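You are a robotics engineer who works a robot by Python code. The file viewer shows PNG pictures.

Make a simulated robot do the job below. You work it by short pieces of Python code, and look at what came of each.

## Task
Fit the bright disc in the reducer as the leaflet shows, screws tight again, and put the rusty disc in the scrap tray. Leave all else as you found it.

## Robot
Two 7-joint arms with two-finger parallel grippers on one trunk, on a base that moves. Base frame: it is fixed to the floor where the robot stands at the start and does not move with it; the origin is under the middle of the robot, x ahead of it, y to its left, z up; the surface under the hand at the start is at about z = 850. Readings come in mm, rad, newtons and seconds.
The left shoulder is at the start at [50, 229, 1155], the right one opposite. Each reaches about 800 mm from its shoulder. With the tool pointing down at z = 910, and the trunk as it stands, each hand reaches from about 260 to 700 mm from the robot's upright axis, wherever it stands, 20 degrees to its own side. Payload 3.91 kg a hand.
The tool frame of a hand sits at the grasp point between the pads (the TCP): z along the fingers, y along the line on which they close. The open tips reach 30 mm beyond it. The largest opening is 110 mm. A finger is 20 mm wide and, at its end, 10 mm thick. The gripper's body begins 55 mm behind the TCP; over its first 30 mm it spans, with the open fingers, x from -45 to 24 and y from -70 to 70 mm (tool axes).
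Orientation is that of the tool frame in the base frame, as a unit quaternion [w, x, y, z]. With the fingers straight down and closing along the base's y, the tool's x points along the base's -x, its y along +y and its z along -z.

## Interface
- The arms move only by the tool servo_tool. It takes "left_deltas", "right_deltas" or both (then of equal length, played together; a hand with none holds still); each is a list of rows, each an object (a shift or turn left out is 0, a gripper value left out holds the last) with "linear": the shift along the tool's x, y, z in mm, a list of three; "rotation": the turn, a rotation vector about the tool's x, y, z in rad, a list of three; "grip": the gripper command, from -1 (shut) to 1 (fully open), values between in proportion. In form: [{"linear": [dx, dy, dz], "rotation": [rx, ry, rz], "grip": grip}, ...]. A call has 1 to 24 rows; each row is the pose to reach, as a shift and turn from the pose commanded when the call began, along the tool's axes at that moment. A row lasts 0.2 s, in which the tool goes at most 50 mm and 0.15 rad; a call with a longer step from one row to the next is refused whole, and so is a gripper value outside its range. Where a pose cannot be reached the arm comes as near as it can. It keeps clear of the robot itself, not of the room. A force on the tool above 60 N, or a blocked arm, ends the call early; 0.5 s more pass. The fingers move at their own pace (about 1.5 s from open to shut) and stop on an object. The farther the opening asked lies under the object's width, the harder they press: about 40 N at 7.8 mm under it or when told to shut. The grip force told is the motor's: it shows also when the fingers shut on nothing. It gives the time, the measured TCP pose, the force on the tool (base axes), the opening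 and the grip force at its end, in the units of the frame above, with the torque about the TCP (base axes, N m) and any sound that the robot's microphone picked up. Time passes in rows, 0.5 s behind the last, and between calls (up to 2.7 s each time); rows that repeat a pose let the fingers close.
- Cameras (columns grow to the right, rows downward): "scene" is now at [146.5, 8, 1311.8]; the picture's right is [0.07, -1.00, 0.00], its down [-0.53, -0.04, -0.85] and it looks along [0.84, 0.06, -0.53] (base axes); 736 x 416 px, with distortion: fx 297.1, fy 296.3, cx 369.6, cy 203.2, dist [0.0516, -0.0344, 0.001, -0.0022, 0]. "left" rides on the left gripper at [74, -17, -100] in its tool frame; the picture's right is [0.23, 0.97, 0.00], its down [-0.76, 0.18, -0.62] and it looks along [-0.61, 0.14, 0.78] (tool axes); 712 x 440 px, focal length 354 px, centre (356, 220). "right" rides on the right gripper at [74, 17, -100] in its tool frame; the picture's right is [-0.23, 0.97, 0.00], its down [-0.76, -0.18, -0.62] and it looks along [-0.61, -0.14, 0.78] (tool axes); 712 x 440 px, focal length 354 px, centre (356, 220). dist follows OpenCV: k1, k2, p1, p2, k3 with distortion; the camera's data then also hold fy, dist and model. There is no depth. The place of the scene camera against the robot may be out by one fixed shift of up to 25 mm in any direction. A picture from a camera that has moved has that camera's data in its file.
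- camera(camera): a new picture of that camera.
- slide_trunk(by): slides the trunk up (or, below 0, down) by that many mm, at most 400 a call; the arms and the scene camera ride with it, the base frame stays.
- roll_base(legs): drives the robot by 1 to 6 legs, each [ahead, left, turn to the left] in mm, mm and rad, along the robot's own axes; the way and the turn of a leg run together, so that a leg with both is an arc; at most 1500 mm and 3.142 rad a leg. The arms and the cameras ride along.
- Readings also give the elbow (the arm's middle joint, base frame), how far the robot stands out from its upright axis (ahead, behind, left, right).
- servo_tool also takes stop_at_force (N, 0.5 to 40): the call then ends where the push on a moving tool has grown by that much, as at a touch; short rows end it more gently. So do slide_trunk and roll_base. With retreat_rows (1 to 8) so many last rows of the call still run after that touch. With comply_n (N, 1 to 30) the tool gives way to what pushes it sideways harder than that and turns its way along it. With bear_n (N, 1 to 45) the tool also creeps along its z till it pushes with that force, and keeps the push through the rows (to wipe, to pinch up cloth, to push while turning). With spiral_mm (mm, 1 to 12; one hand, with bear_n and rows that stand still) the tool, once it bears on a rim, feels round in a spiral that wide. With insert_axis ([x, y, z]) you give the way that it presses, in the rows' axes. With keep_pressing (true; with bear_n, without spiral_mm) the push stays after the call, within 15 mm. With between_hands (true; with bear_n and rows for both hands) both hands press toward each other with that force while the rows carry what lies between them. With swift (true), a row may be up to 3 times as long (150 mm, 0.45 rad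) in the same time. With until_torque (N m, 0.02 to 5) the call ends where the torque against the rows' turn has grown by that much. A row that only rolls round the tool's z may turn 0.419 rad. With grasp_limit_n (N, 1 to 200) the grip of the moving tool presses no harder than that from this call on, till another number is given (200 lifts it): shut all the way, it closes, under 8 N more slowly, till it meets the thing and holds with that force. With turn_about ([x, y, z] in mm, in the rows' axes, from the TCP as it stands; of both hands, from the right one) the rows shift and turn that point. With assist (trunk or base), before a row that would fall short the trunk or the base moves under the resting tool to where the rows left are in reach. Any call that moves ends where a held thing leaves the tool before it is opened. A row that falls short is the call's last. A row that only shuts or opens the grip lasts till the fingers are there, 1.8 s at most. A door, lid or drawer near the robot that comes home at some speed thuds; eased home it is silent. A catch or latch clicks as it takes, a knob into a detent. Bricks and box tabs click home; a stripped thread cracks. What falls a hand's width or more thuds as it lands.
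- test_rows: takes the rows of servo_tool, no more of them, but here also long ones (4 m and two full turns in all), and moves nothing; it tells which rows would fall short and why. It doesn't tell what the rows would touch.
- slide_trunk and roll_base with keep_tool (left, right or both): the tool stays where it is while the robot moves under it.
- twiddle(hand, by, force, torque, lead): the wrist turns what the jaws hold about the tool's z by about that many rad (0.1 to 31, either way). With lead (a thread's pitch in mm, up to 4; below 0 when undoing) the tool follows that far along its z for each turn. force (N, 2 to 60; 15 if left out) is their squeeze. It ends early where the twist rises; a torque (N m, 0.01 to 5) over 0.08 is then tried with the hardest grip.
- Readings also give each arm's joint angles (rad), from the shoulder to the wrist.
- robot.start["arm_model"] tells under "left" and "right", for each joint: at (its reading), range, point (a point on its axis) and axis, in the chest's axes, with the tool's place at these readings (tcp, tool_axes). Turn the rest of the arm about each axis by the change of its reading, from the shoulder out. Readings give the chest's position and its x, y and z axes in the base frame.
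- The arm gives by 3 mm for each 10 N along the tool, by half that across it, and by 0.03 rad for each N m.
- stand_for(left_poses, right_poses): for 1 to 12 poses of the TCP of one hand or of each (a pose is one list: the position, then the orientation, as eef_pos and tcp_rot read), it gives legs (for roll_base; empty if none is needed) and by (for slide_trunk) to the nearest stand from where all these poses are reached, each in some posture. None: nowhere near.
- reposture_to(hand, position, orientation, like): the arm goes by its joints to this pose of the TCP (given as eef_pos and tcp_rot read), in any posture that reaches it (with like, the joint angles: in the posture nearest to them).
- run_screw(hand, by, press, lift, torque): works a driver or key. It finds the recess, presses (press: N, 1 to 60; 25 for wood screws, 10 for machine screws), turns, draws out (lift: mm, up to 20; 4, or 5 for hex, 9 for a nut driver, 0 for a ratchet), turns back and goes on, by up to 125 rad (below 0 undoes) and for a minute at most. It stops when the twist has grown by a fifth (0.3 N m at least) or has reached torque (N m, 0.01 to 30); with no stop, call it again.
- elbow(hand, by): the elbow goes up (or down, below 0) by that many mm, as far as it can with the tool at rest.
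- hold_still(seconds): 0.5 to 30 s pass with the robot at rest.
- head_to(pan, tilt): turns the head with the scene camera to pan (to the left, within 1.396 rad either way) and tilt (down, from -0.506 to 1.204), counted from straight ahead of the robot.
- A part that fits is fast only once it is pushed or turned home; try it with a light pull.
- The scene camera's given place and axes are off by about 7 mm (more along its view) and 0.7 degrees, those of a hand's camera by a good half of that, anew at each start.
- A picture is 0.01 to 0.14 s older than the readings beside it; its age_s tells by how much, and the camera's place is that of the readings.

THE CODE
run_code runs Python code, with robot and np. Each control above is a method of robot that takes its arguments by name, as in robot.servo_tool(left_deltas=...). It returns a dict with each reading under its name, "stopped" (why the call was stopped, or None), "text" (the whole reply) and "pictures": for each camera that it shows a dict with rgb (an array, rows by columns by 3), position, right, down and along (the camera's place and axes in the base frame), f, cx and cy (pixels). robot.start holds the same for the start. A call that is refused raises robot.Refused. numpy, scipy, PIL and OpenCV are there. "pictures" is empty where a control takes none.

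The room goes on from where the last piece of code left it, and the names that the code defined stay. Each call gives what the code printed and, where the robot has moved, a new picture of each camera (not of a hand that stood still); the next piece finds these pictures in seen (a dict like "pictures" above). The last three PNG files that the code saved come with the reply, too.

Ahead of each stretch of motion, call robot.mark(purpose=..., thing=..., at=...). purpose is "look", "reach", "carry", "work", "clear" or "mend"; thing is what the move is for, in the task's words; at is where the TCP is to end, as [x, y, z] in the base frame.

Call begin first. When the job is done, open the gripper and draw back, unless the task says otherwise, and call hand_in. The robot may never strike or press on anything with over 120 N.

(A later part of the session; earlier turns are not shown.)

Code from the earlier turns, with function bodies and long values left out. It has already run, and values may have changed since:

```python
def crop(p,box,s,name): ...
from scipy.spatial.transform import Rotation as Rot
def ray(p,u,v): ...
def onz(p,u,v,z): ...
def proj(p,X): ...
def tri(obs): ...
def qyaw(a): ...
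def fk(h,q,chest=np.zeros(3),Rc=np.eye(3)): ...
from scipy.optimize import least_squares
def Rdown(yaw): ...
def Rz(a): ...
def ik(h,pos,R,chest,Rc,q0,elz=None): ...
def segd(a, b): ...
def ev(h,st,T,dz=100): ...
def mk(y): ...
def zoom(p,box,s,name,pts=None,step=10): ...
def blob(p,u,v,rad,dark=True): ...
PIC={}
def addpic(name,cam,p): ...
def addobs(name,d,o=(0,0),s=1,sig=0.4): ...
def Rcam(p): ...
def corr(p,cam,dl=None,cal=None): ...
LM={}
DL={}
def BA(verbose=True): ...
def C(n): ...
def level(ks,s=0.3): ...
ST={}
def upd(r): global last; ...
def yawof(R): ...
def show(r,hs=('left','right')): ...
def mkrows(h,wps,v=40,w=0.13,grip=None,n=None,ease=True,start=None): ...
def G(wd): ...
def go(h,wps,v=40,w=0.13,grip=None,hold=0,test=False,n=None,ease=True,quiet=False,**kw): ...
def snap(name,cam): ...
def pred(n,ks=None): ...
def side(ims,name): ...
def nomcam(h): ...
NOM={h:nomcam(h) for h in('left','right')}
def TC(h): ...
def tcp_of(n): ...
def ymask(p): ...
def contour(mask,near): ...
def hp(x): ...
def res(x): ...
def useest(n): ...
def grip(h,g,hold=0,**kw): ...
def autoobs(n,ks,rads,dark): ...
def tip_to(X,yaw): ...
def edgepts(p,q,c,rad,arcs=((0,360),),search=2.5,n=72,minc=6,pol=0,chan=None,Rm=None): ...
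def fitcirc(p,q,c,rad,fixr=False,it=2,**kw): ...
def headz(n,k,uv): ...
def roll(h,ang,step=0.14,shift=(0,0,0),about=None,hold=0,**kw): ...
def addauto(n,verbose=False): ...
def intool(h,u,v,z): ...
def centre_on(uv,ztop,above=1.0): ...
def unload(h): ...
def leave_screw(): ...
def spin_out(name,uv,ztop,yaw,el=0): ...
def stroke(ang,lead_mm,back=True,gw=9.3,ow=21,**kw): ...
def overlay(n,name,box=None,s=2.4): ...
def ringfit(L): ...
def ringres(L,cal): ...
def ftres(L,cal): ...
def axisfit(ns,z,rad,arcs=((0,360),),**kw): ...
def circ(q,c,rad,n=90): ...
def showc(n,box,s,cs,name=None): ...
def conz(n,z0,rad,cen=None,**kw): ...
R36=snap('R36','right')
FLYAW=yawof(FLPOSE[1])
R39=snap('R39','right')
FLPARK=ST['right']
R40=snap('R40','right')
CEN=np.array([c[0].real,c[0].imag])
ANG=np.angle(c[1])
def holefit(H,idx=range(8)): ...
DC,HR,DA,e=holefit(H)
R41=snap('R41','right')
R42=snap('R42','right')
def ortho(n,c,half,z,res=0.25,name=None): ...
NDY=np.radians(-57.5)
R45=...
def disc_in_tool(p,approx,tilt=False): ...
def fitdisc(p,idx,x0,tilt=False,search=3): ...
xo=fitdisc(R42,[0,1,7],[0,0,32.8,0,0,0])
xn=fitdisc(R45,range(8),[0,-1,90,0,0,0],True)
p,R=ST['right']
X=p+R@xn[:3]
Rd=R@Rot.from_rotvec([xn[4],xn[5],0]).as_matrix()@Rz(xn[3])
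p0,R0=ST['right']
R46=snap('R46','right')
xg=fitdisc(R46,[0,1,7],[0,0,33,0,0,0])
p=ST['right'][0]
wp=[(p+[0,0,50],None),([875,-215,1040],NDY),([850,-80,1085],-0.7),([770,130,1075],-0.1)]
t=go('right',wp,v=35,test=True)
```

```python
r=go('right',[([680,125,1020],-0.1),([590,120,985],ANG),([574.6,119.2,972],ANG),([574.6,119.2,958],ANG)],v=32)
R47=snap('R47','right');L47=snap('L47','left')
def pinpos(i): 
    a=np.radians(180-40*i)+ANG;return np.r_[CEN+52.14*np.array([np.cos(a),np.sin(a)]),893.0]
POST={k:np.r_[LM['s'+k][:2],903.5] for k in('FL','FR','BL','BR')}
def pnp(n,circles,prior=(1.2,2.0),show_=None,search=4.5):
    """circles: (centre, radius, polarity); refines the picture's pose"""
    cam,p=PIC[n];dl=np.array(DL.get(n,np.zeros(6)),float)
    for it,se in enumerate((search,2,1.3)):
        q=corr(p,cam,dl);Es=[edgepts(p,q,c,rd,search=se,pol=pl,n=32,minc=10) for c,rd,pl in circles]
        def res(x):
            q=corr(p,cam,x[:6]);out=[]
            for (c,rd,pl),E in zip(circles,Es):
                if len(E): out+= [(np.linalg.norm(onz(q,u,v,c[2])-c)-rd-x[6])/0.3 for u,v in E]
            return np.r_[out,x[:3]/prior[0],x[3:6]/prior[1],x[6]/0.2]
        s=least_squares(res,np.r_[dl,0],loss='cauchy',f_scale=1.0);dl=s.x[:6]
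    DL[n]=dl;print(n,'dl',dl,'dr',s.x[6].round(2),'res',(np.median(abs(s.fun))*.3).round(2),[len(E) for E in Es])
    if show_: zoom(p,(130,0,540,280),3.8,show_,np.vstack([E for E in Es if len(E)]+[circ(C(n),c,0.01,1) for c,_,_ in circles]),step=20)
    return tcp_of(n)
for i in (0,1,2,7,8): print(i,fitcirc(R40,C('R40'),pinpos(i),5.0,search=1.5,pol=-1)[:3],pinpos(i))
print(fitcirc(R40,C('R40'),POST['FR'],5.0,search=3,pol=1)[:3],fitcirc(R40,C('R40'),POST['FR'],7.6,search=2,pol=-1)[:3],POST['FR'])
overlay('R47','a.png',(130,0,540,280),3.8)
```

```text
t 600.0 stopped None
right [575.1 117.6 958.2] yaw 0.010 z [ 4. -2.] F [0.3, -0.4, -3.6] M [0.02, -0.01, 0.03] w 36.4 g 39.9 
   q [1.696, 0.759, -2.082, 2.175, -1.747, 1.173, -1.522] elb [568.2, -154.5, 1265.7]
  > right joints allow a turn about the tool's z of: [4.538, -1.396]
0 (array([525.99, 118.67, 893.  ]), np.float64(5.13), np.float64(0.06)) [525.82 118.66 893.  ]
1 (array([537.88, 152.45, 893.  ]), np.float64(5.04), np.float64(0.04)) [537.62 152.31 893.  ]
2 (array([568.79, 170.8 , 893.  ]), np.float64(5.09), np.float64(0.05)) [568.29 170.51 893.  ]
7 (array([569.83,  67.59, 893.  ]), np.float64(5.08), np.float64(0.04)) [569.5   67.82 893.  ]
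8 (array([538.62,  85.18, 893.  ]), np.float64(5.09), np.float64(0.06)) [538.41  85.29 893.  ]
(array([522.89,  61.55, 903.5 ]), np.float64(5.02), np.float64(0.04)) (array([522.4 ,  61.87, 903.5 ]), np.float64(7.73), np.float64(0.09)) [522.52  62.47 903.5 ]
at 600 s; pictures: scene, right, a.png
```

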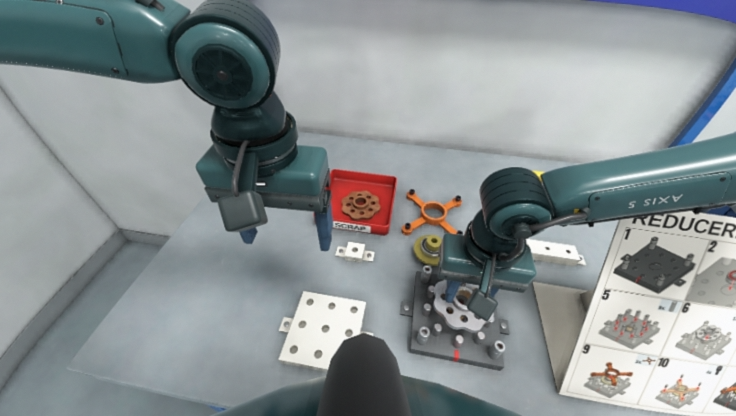

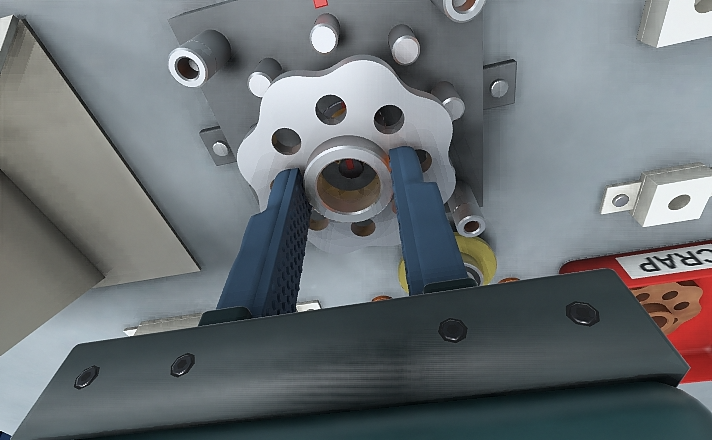

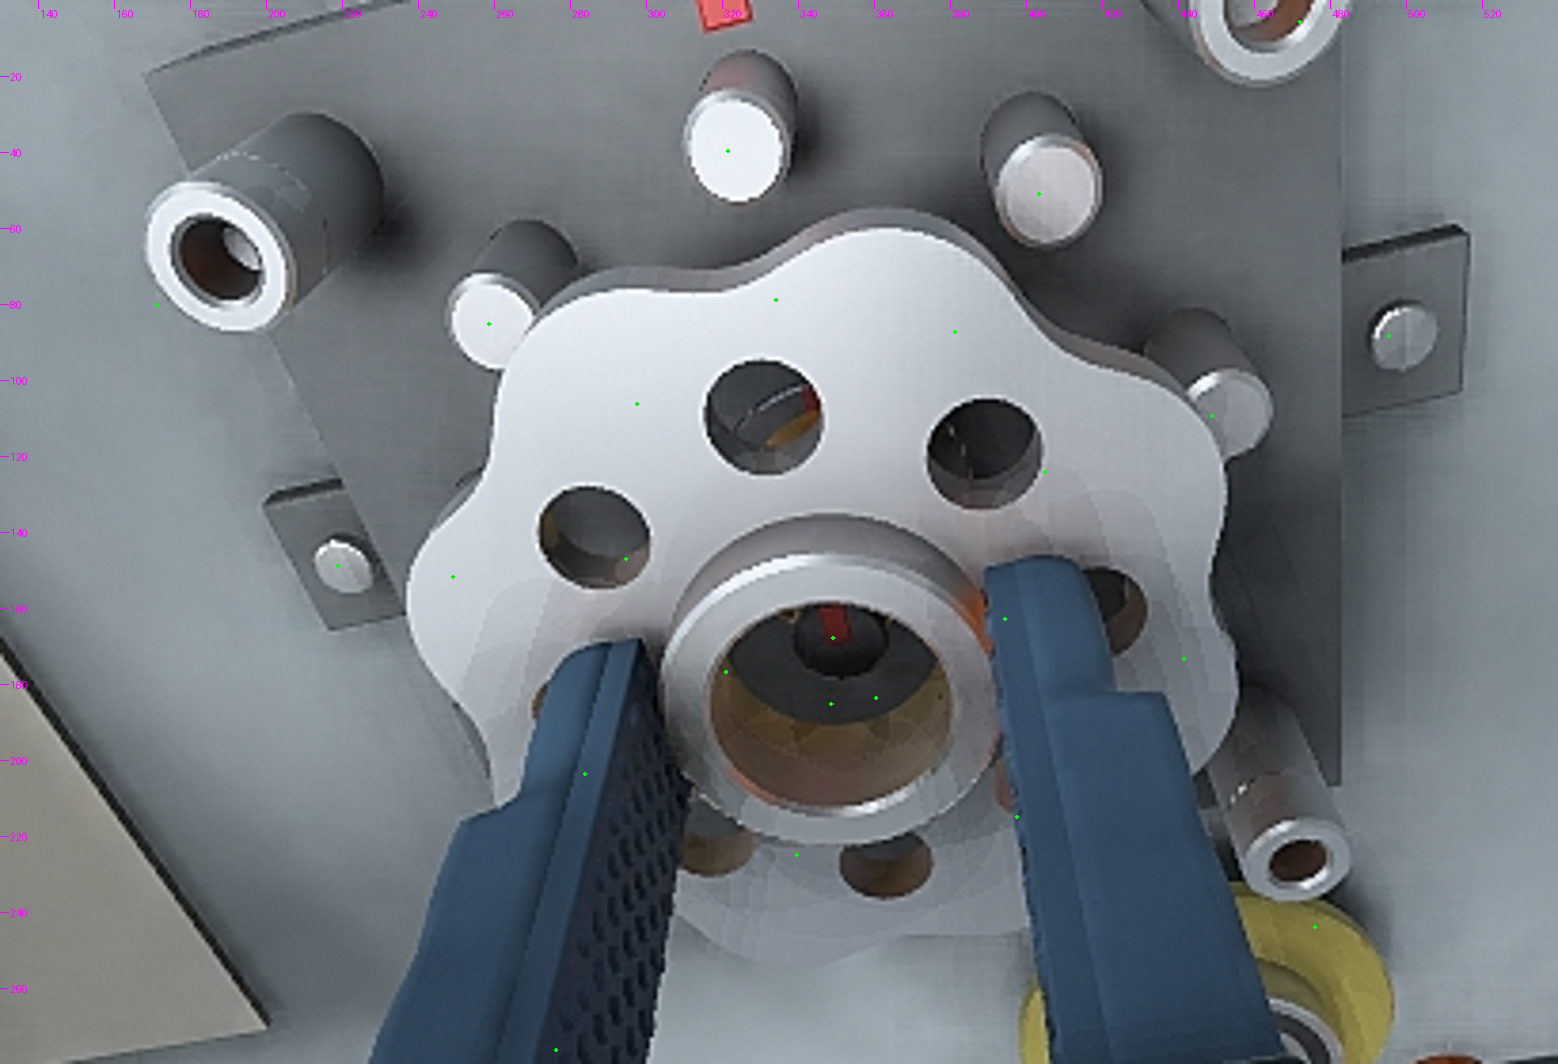

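```python
PINS={i:fitcirc(R40,C('R40'),pinpos(i),5.08,search=1.5,pol=-1)[0] for i in(0,1,2,4,5,7,8)}
FEAT=[(PINS[i],5.08,-1) for i in(0,1,2,8)]
POST['FR']=np.array([522.4,61.87,903.5])
pnp('R42',FEAT+[(POST['FR'],7.73,-1)])
POST['BL']=fitcirc(R42,C('R42'),POST['BL'],7.73,search=3,pol=-1)[0];POST['FL']=fitcirc(R42,C('R42'),POST['FL'],7.73,search=3,pol=-1,fixr=True)[0];print(POST)
FEAT+=[(POST[k],7.73,-1) for k in('FR','BL','FL')]
def discworld(n,x):
    p,R=tcp_of(n);return p+R@x[:3],yawof(R@Rz(x[3])),R[:,2]*1000
pnp('R41',FEAT);print('old seated',discworld('R41',xo))
print('old lifted',discworld('R42',xo))
xg=fitdisc(R47,[0,1,7],xg);pnp('R47',FEAT,prior=(2,2.5),show_='a.png');print('new',discworld('R47',xg),DC,DA)
```

```text
R42 dl [ 0.2   1.43  0.92 -0.51  0.46 -1.31] dr -0.02 res 0.08 [32, 25, 18, 26, 26]
{'FL': array([521.04, 175.24, 903.5 ]), 'FR': array([522.4 ,  61.87, 903.5 ]), 'BL': array([634.59, 176.41, 903.5 ]), 'BR': array([634.69,  63.81, 903.5 ])}
R41 dl [-0.72 -0.85 -0.55  0.74 -1.45  0.51] dr -0.0 res 0.06 [31, 24, 23, 30, 27, 13, 13]
old seated (array([575.56, 119.82, 884.2 ]), np.float64(0.011592413535472983), array([  -3.58,   -1.31, -999.99]))
old lifted (array([575.57, 119.34, 909.53]), np.float64(0.010272056648203446), array([  -3.39,   -3.96, -999.99]))
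disc in tool [-0.84 -0.07 33.64] rot/tilt mrad [-0.09  0.    0.  ] r 6.04 res 0.033 108
R47 dl [ 0.05 -0.96 -1.2  -0.11 -0.02 -0.69] dr 0.01 res 0.08 [32, 27, 13, 22, 22, 31, 13]
new (array([574.86, 119.08, 924.33]), np.float64(0.011243047942317543), array([    2.08,    -0.89, -1000.  ])) [575.44 119.24] 0.008888248939292074
at 600 s; pictures: a.png
```

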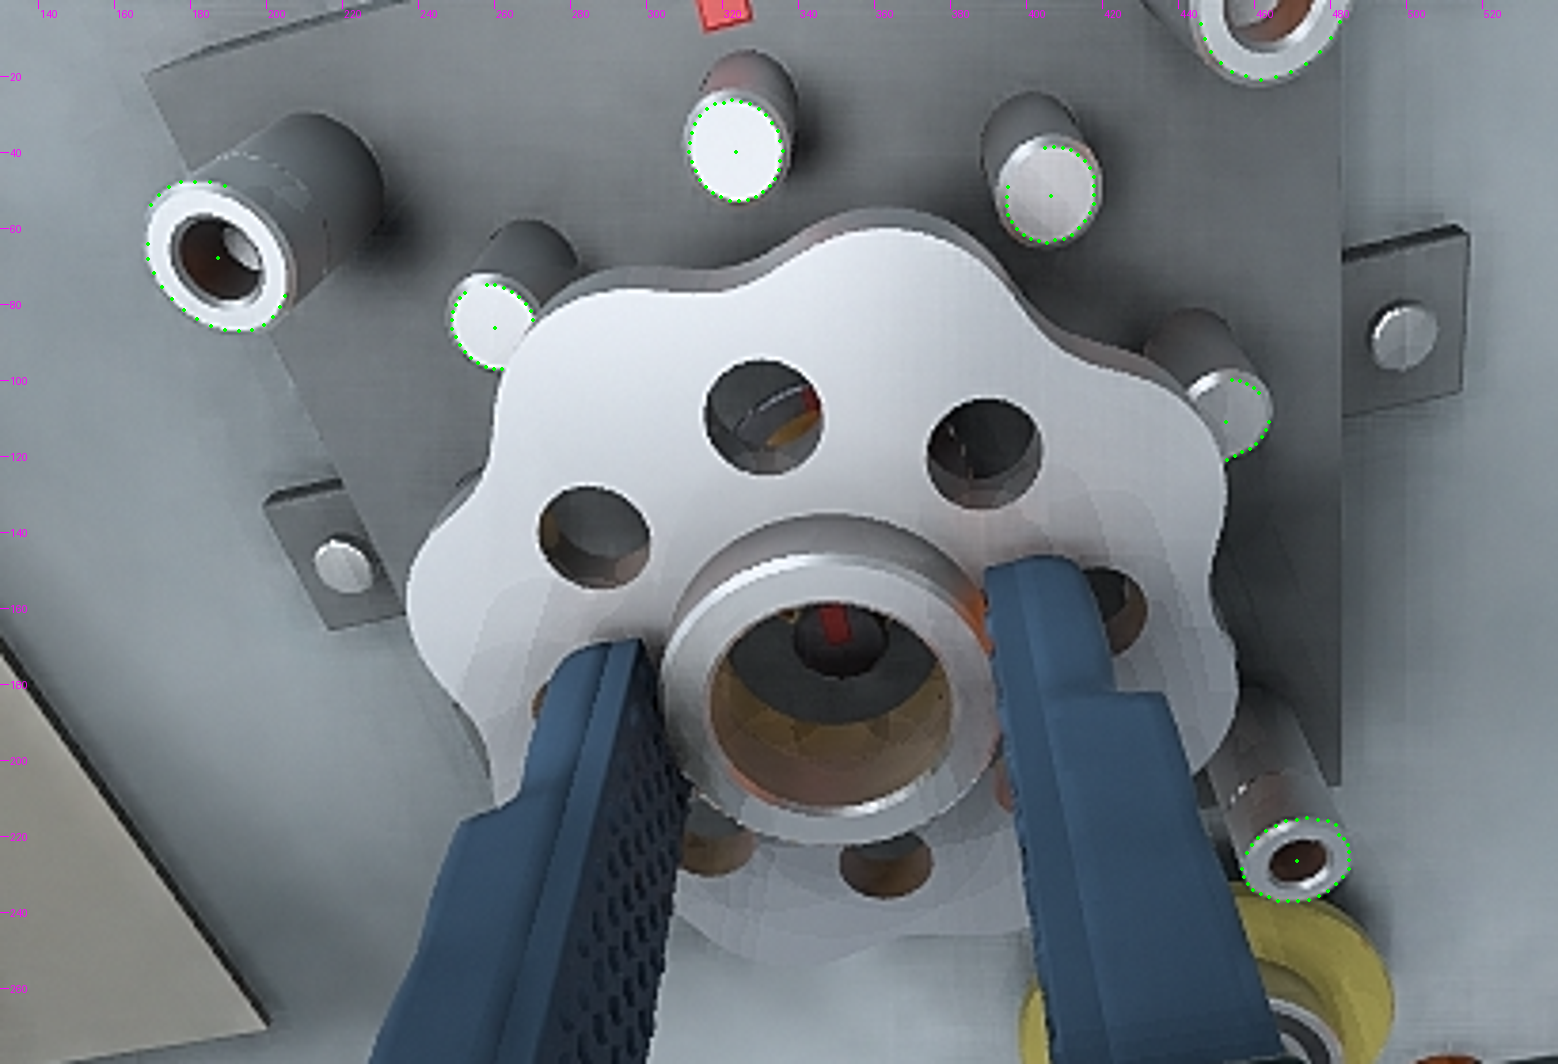

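```python
DT=np.array([575.55,119.5])
def shift(h,d,dyaw=0,n=None,v=10,level_=False,**kw):
    p,R=ST[h];R2=Rz(dyaw)@R
    return go(h,[(p+np.array(d,float),R2)],v=v,n=n,**kw)
X,yw,_=discworld('R47',xg)
r=shift('right',[*(DT-X[:2]),904-X[2]],v=8)
R48=snap('R48','right');DL['R48']=np.array([0,-.8,-.5,0,0,0]);pnp('R48',FEAT,prior=(2,2.5),show_='a.png');print(discworld('R48',xg))
```

```text
t 601.3 stopped None
right [574.9 121.  938.5] yaw 0.010 z [ 4. -2.] F [-0.2, -0.8, -4.3] M [-0.02, 0.01, 0.0] w 36.4 g 39.4 
   q [1.649, 0.742, -2.1, 2.147, -1.796, 1.145, -1.511] elb [572.5, -153.2, 1256.9]
  > right joints allow a turn about the tool's z of: [4.538, -1.571]
R48 dl [-0.11  1.11  0.05 -1.04  3.99  0.41] dr 0.03 res 0.1 [31, 28, 16, 27, 28, 27, 14]
(array([574.93, 119.79, 904.14]), np.float64(0.009933295148945254), array([   -1.21,    -2.88, -1000.  ]))
at 601 s; pictures: scene, right, a.png
```

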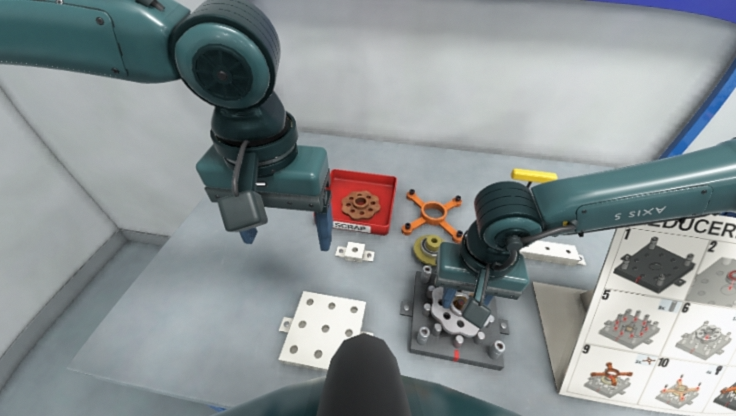

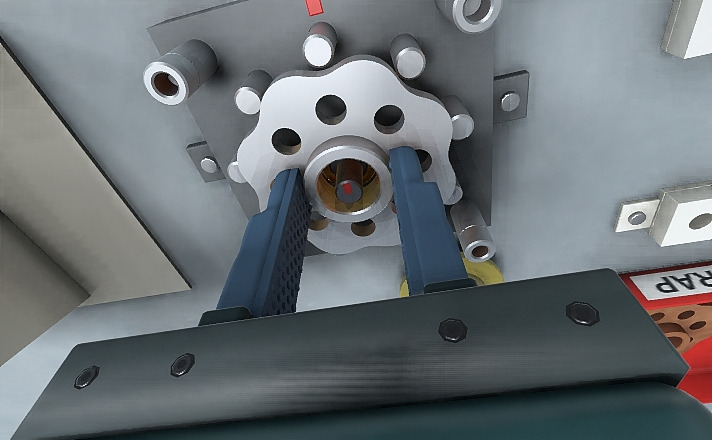

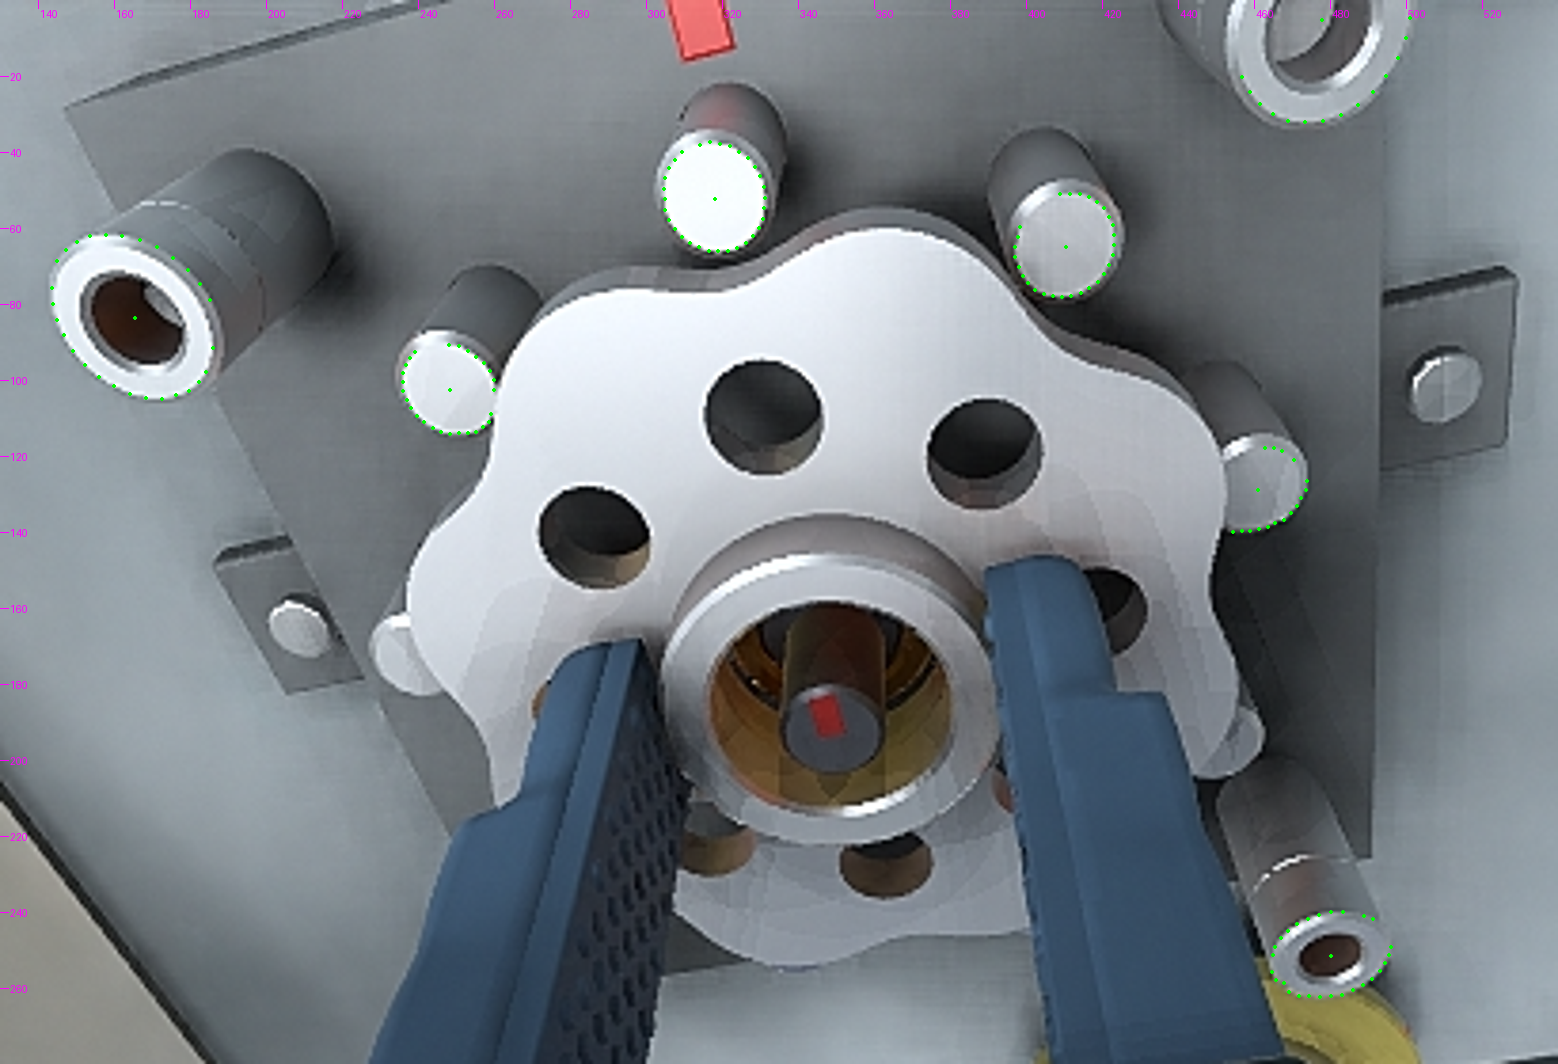

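```python
robot.mark(purpose='work',thing='bright disc onto the bush',at=[*DC,918])
X,yw,_=discworld('R48',xg);p,R=ST['right'];d=np.r_[DT-X[:2],0]
r=go('right',[(p+d+[0,0,-2],None),(p+d+[0,0,-24],None)],v=2,ease=False,stop_at_force=8)
R49=snap('R49','right');pnp('R49',FEAT,prior=(2,2.5),show_='a.png');xg2=fitdisc(R49,[0,1,7],xg);print(discworld('R49',xg2))
```

```text
t 604.4 stopped stopped in row 13 (right hand): the force on the tool changed by as much as was asked; the commanded pose now lies on the row's line, as far along as the tool got
right [576.  120.2 918.3] yaw 0.012 z [ 2. -2.] F [0.6, 0.1, -2.6] M [0.03, 0.02, 0.03] w 36.4 g 40.0 
   q [1.602, 0.728, -2.115, 2.11, -1.841, 1.115, -1.511] elb [573.7, -148.5, 1245.5]
  > right joints allow a turn about the tool's z of: [4.712, -1.571]
  > stopped in row 13 (right hand): the force on the tool changed by as much as was asked; the commanded pose now lies on the row's line, as far along as the tool got
R49 dl [ 0.37 -1.03 -1.01 -0.01 -0.51  1.  ] dr 0.01 res 0.08 [31, 21, 22, 29, 26, 18, 13]
disc in tool [-0.84 -0.04 33.62] rot/tilt mrad [-0.46  0.    0.  ] r 6.04 res 0.033 108
(array([576.67, 119.47, 884.27]), np.float64(0.011277854133010492), array([   3.68,   -1.36, -999.99]))
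at 604 s; pictures: scene, right, a.png
```

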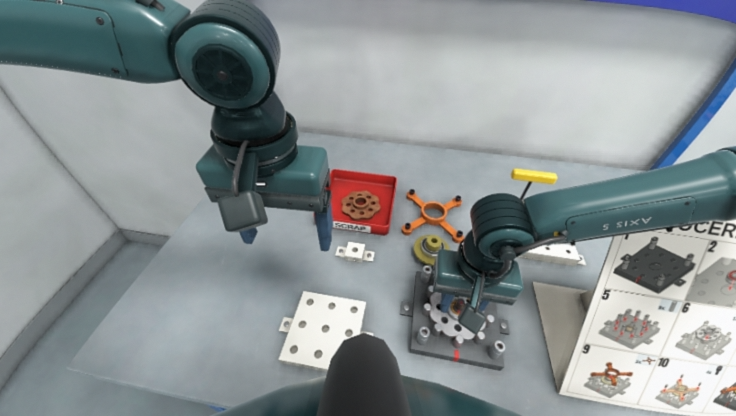

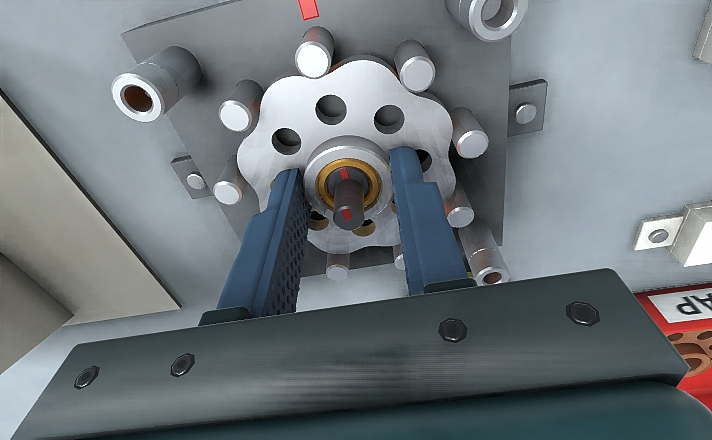

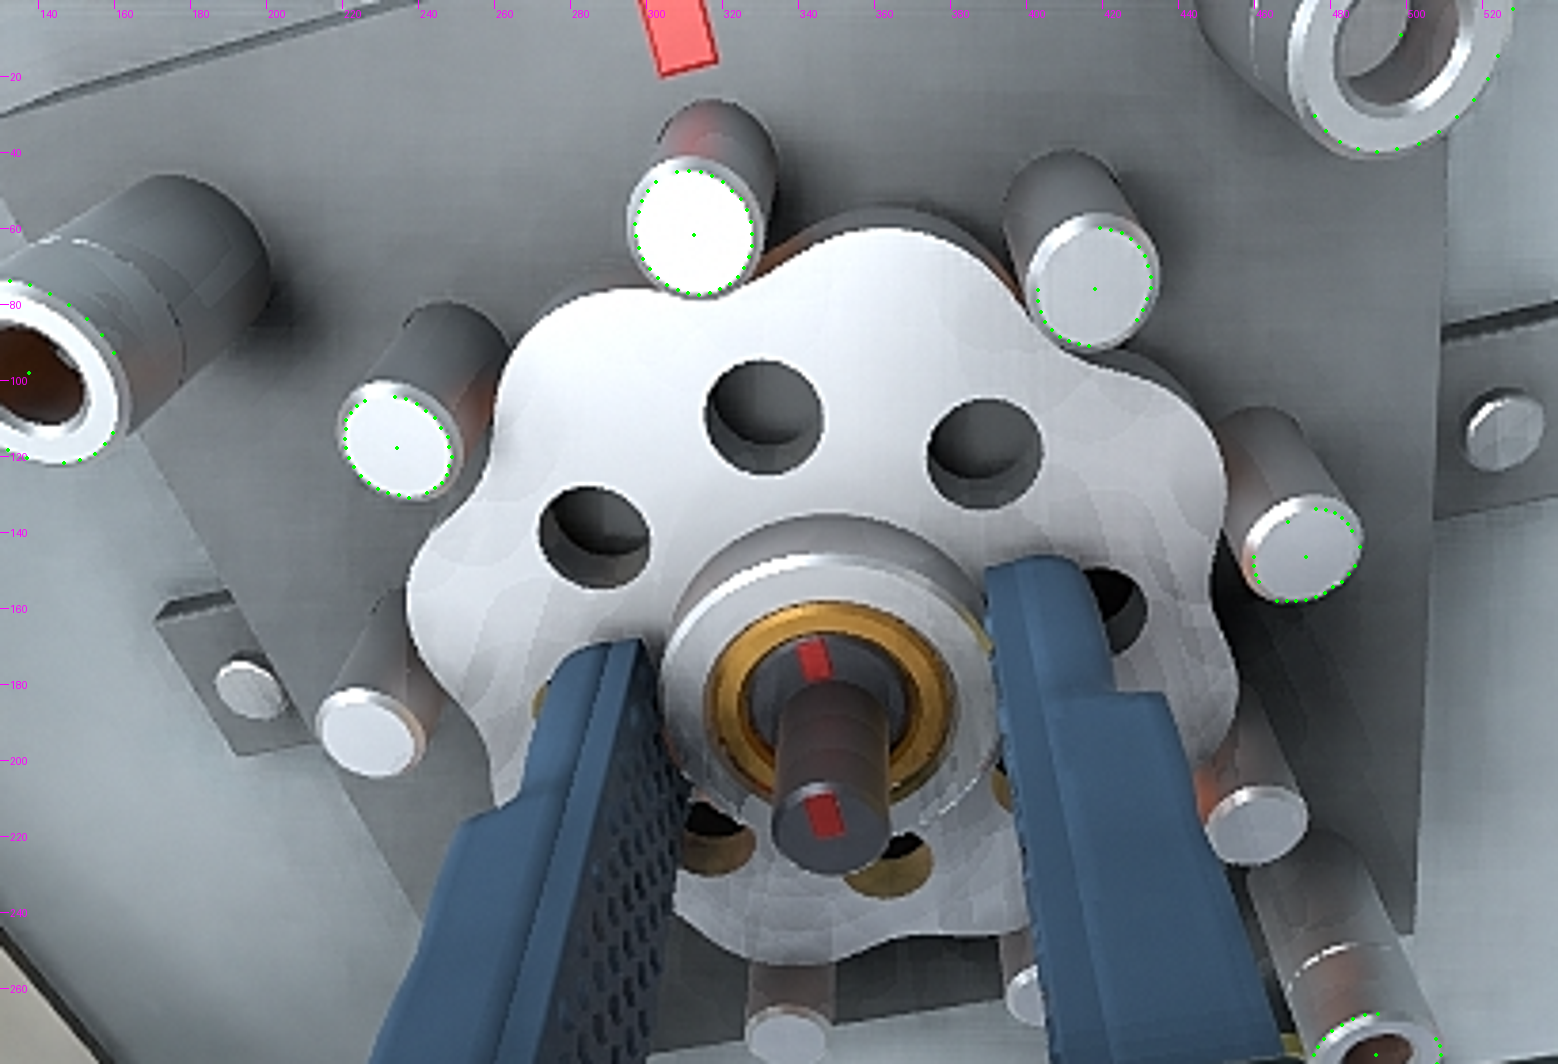

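```python
r=shift('right',[-0.8,0.1,0],n=2,ease=False,quiet=True)
robot.mark(purpose='clear',thing='bright disc',at=[*DC,960])
r=grip('right',G(52));p=ST['right'][0]
r=go('right',[(p+[0,0,46],None)],v=22,quiet=True)
R50=snap('R50','right');L50=snap('L50','left')
robot.mark(purpose='reach',thing='output flange',at=[705.5,165.1,917.7])
r=go('right',[([600,126,975],ANG),([695,161,965],FLYAW),([705.5,165.1,945],FLYAW)],v=30,grip=G(46))
R51=snap('R51','right')
pnp('R50',[(PINS[i],5.08,-1) for i in PINS]+[(POST['FR'],7.73,-1)],prior=(2,2.5))
xx=fitdisc(R50,[0,1,2,3,5,6,7],[-0.8,0,80,0,0,0]);print(discworld('R50',xx))
side([zoom(R50,(220,0,480,230),3.2,None,step=20),zoom(R51,(220,0,480,230),3.2,None,step=20)],'a.png')
```

```text
t 605.8 stopped None
right [576.2 119.6 919.1] yaw 0.010 z [ 4. -2.] F [-0.9, -1.0, 0.0] M [-0.02, -0.03, -0.03] w 52.4 g 0.0 
   q [1.6, 0.726, -2.115, 2.114, -1.843, 1.117, -1.504] elb [576.8, -146.2, 1240.7]
  > right joints allow a turn about the tool's z of: [4.712, -1.571]
t 608.7 stopped None
right [707.1 164.8 944.8] yaw 0.012 z [-4. -4.] F [0.9, -0.5, -0.9] M [-0.01, 0.02, 0.0] w 46.7 g 0.0 
   q [1.611, 0.529, -1.99, 1.576, -1.532, 1.176, -1.92] elb [599.1, -90.2, 1250.6]
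  > right joints allow a turn about the tool's z of: [4.887, -1.047]
R50 dl [ 0.04  0.96 -0.75  0.97 -0.1  -1.36] dr -0.0 res 0.07 [32, 26, 23, 5, 21, 26, 31, 25]
disc in tool [-0.56  0.23 80.32] rot/tilt mrad [0.56 0.   0.  ] r 6.02 res 0.047 252
(array([575.83, 119.98, 884.25]), np.float64(0.008914841939176295), array([   5.42,   -0.6 , -999.99]))
at 609 s; pictures: scene, right, a.png
```

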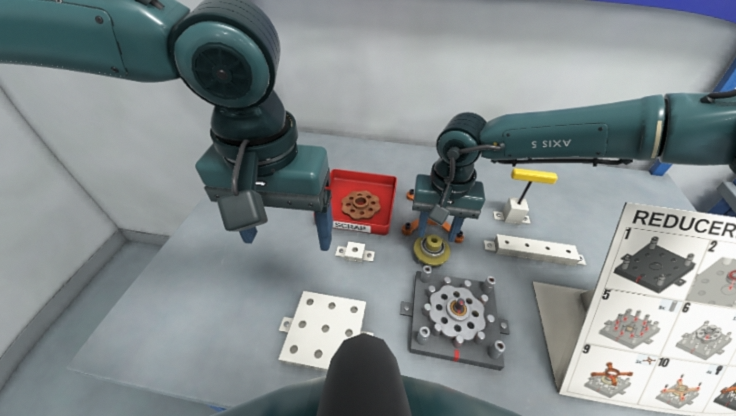

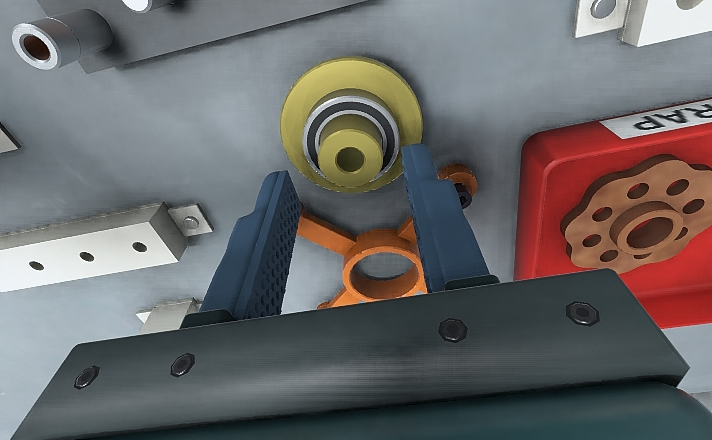

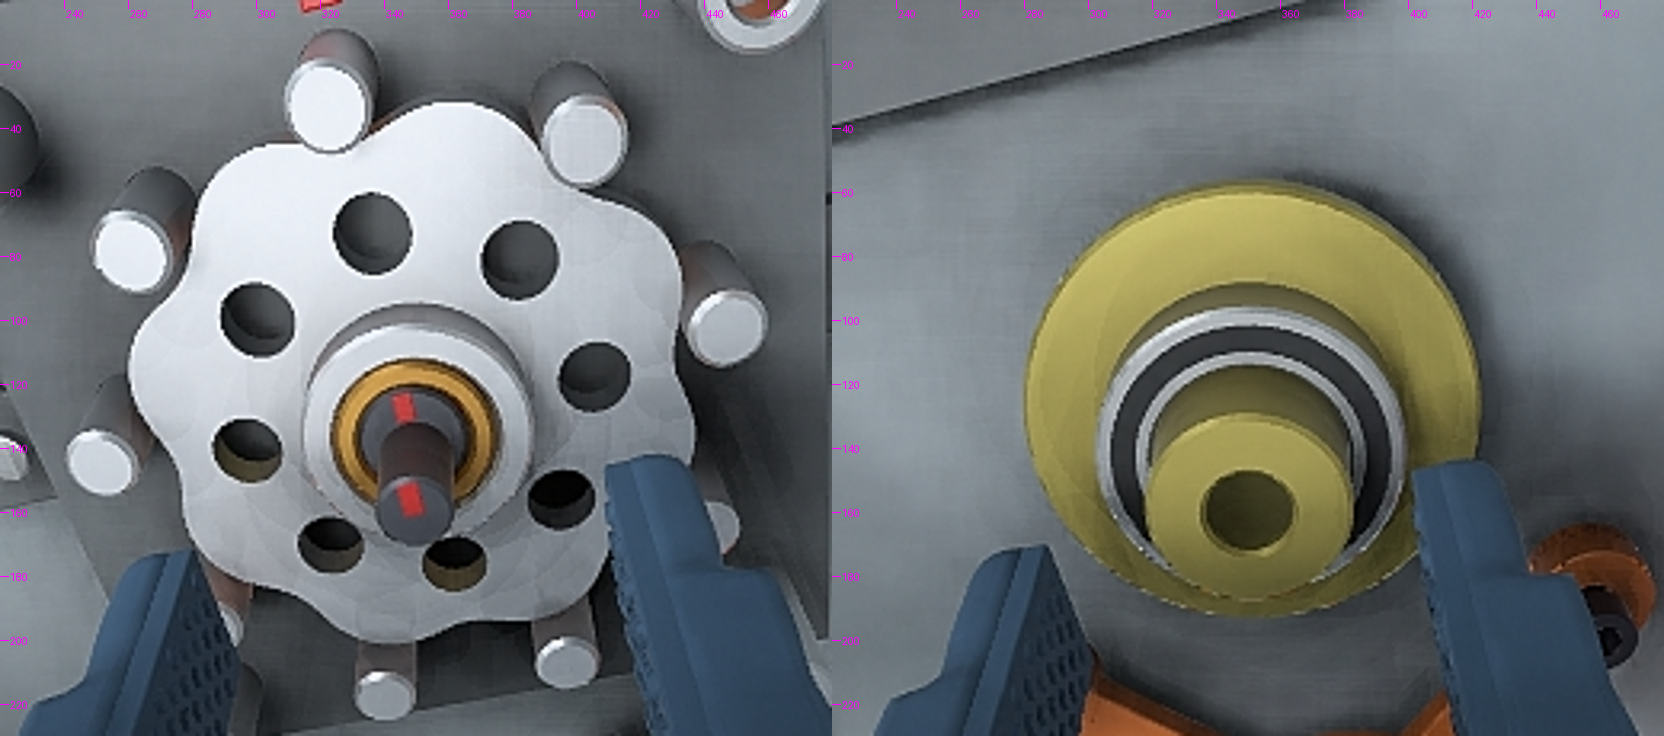

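```python
def fitrings(p,x0,rings,search=3,fixz=False):
    """rings: (dz, radius, polarity, arcs) about one axis along the tool's z"""
    q=TC('right');x=np.array(x0,float)
    for se in(search,1.5,1.2):
        Es=[edgepts(p,q,x+[0,0,dz],rd,arcs=ar,search=se,pol=pl,n=90,minc=8) for dz,rd,pl,ar in rings]
        def res(y):
            y=np.r_[y[:2],x0[2]] if fixz else y
            return np.concatenate([[np.linalg.norm(onz(q,u,v,y[2]+dz)[:2]-y[:2])-rd for u,v in E] for (dz,rd,_,_),E in zip(rings,Es)])
        s=least_squares(res,x,loss='cauchy',f_scale=.15);x=np.r_[s.x[:2],x0[2]] if fixz else s.x
    print('in tool',x,'res',np.median(abs(s.fun)).round(3),[len(E) for E in Es]);return x,np.vstack([E for E in Es if len(E)])
BRG=[(0,21.57,1,((-75,75),)),(0,17.71,-1,((-75,75),)),(13,37,0,((-110,-50),(50,110)))]
f36,E=fitrings(R36,[-0.5,0,33.5],BRG);f39,E=fitrings(R39,[-0.5,0,33.5],BRG)
f51,E=fitrings(R51,[1,0.5,60.5],BRG);zoom(R51,(260,40,440,210),6,'a.png',E)
pnp('R36',[(PINS[i],5.08,-1) for i in(0,1,2,7,8)]+[(POST[k],7.73,-1) for k in('FR',)],prior=(2,2.5))
p,R=tcp_of('R36');print('flange was',p+R@f36,yawof(R),R[:,2])
pnp('R37',[(PINS[i],5.08,-1) for i in(0,1,2,7,8)]+[(POST[k],7.73,-1) for k in('FR','BL')],prior=(2,2.5))
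p,R=tcp_of('R37');print('flange lifted',p+R@f36,yawof(R),R[:,2])
print(yawof(FLPARK[1]),yawof(Rcam(R39)@Rcam(NOM['right']).T),yawof(Rcam(R51)@Rcam(NOM['right']).T),yawof(Rcam(R36)@Rcam(NOM['right']).T))
```

```text
in tool [-0.2   0.05 32.2 ] res 0.056 [33, 33, 28]
in tool [-0.27  0.04 32.38] res 0.047 [33, 33, 23]
in tool [ 0.73  0.94 59.47] res 0.047 [37, 37, 25]
R36 dl [-0. -0.  0. -0. -0. -0.] dr 0.0 res 0.22 [17, 20, 9, 12, 16, 15]
flange was [576.89 118.38 913.39] 0.009300898012635122 [ 0. -0. -1.]
R37 dl [ 0.  0.  0. -0.  0. -0.] dr 0.0 res 0.24 [18, 19, 20, 25, 18, 16, 18]
flange lifted [578.99 118.57 938.25] 0.007330749084258696 [ 0. -0. -1.]
0.009999956666076698 0.00899263112985576 0.009487989695181083 0.009300898012634506
at 609 s; pictures: a.png
```

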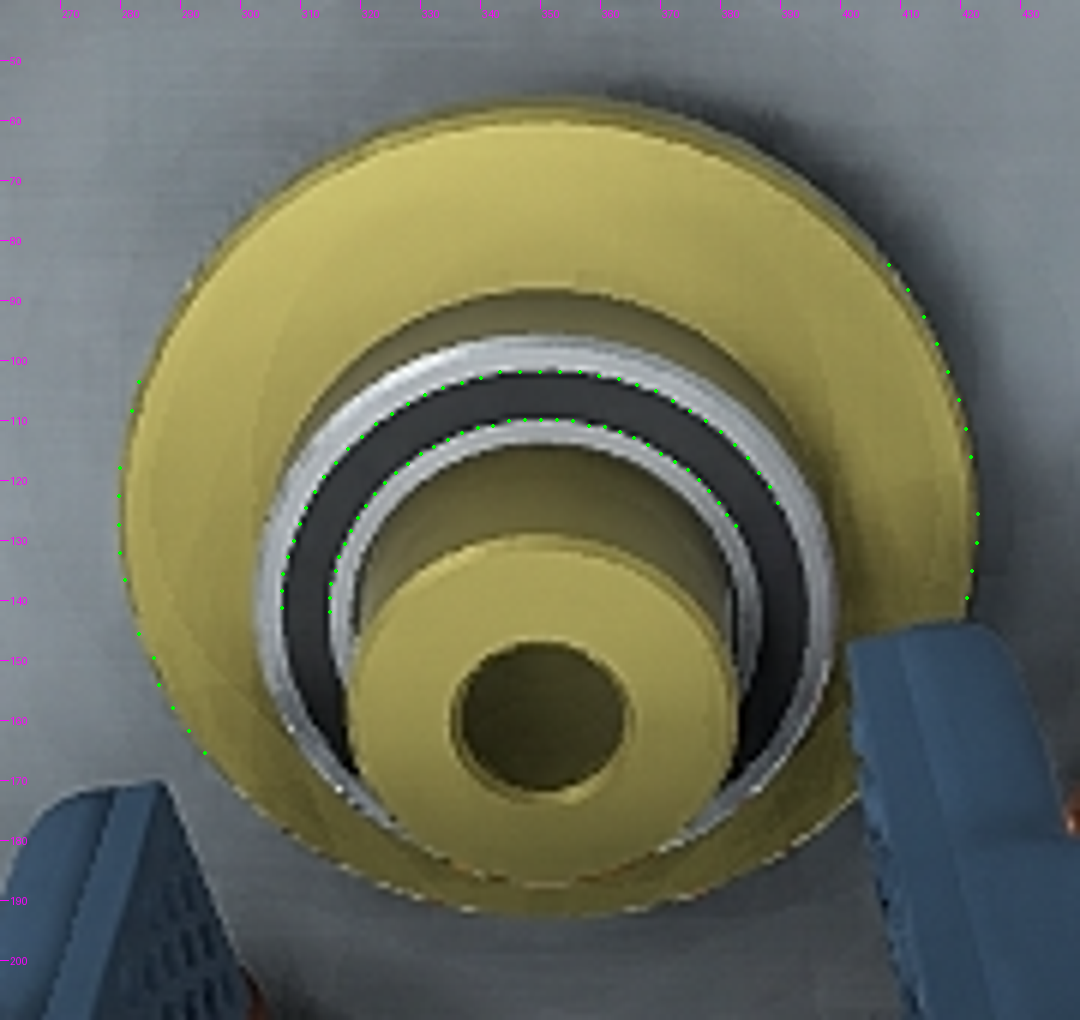

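```python
_pnp=pnp
def pnp(n,circles,**kw):
    if np.linalg.norm(DL.get(n,0))<0.05: DL[n]=np.full(6,0.2)
    return _pnp(n,circles,**kw)
FF=[(PINS[i],5.08,-1) for i in(0,1,2,7,8)]+[(POST[k],7.73,-1) for k in('FR','BL')]
for n in('R36','R37'):
    p,R=pnp(n,FF,prior=(2,2.5));print('flange',p+R@f36,round(yawof(R),4),R[:,2]*1000)
p0,R0=ST['right']
r=go('right',[(p0+R0@(f51-f39),R0)],v=12,grip=G(44))
r=grip('right',-1)
R52=snap('R52','right');f52,E=fitrings(R52,f39,BRG)
robot.mark(purpose='carry',thing='output flange',at=[*CEN,946])
p=ST['right'][0]
r=go('right',[(p+[0,0,40],None),([680,157,1000],FLYAW),([595,124,1008],FLYAW),([577.8,119.4,1000],FLYAW),([577.8,119.4,988],FLYAW)],v=26)
R53=snap('R53','right');L53=snap('L53','left');f53,E=fitrings(R53,f52,BRG)
p,R=pnp('R53',FF,prior=(2,2.5),show_='a.png');print('flange',p+R@f53,round(yawof(R),4),R[:,2]*1000)
zoom(L53,(0,0,180,150),7,'b.png')
```

```text
R36 dl [ 0.82  0.43 -0.03  2.03 -0.12 -1.07] dr -0.0 res 0.05 [32, 26, 25, 25, 31, 26, 13]
flange [577.71 119.   913.34] 0.0082 [    2.69     1.57 -1000.  ]
R37 dl [-0.96 -0.61  0.29  2.74 -1.64  0.95] dr 0.02 res 0.07 [32, 29, 25, 26, 32, 24, 19]
flange [578.26 118.39 938.62] 0.0083 [    2.12     1.77 -1000.  ]
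t 609.8 stopped None
right [705.  165.2 917.1] yaw 0.010 z [-6.  2.] F [-0.1, 0.5, 0.2] M [-0.04, -0.02, 0.03] w 44.4 g 0.1 
   q [1.555, 0.511, -2.005, 1.543, -1.567, 1.129, -1.918] elb [600.8, -84.4, 1235.3]
  > right joints allow a turn about the tool's z of: [4.887, -1.047]
t 610.6 stopped None
right [705.  165.2 917.1] yaw 0.010 z [-6.  2.] F [-0.4, 0.0, -0.1] M [-0.03, -0.03, -0.01] w 29.7 g 39.7 
   q [1.555, 0.511, -2.005, 1.543, -1.569, 1.129, -1.918] elb [600.8, -84.4, 1235.3]
  > right joints allow a turn about the tool's z of: [4.887, -1.047]
in tool [-0.5  -0.   31.35] res 0.044 [32, 32, 23]
t 613.0 stopped None
right [577.2 118.8 986.5] yaw 0.010 z [-6.  2.] F [-0.8, -0.3, -4.6] M [0.04, -0.03, 0.0] w 29.5 g 40.3 
   q [1.745, 0.784, -2.033, 2.189, -1.662, 1.222, -1.56] elb [565.0, -161.9, 1279.1]
  > right joints allow a turn about the tool's z of: [4.538, -1.396]
in tool [-0.52 -0.01 31.41] res 0.042 [33, 33, 26]
R53 dl [ 0.33 -0.07  1.07  1.56 -1.28 -0.33] dr 0.01 res 0.07 [31, 31, 21, 26, 31, 24, 19]
flange [577.38 119.11 956.15] 0.0105 [  -3.38    3.17 -999.99]
at 613 s; pictures: scene, right, a.png, b.png
```

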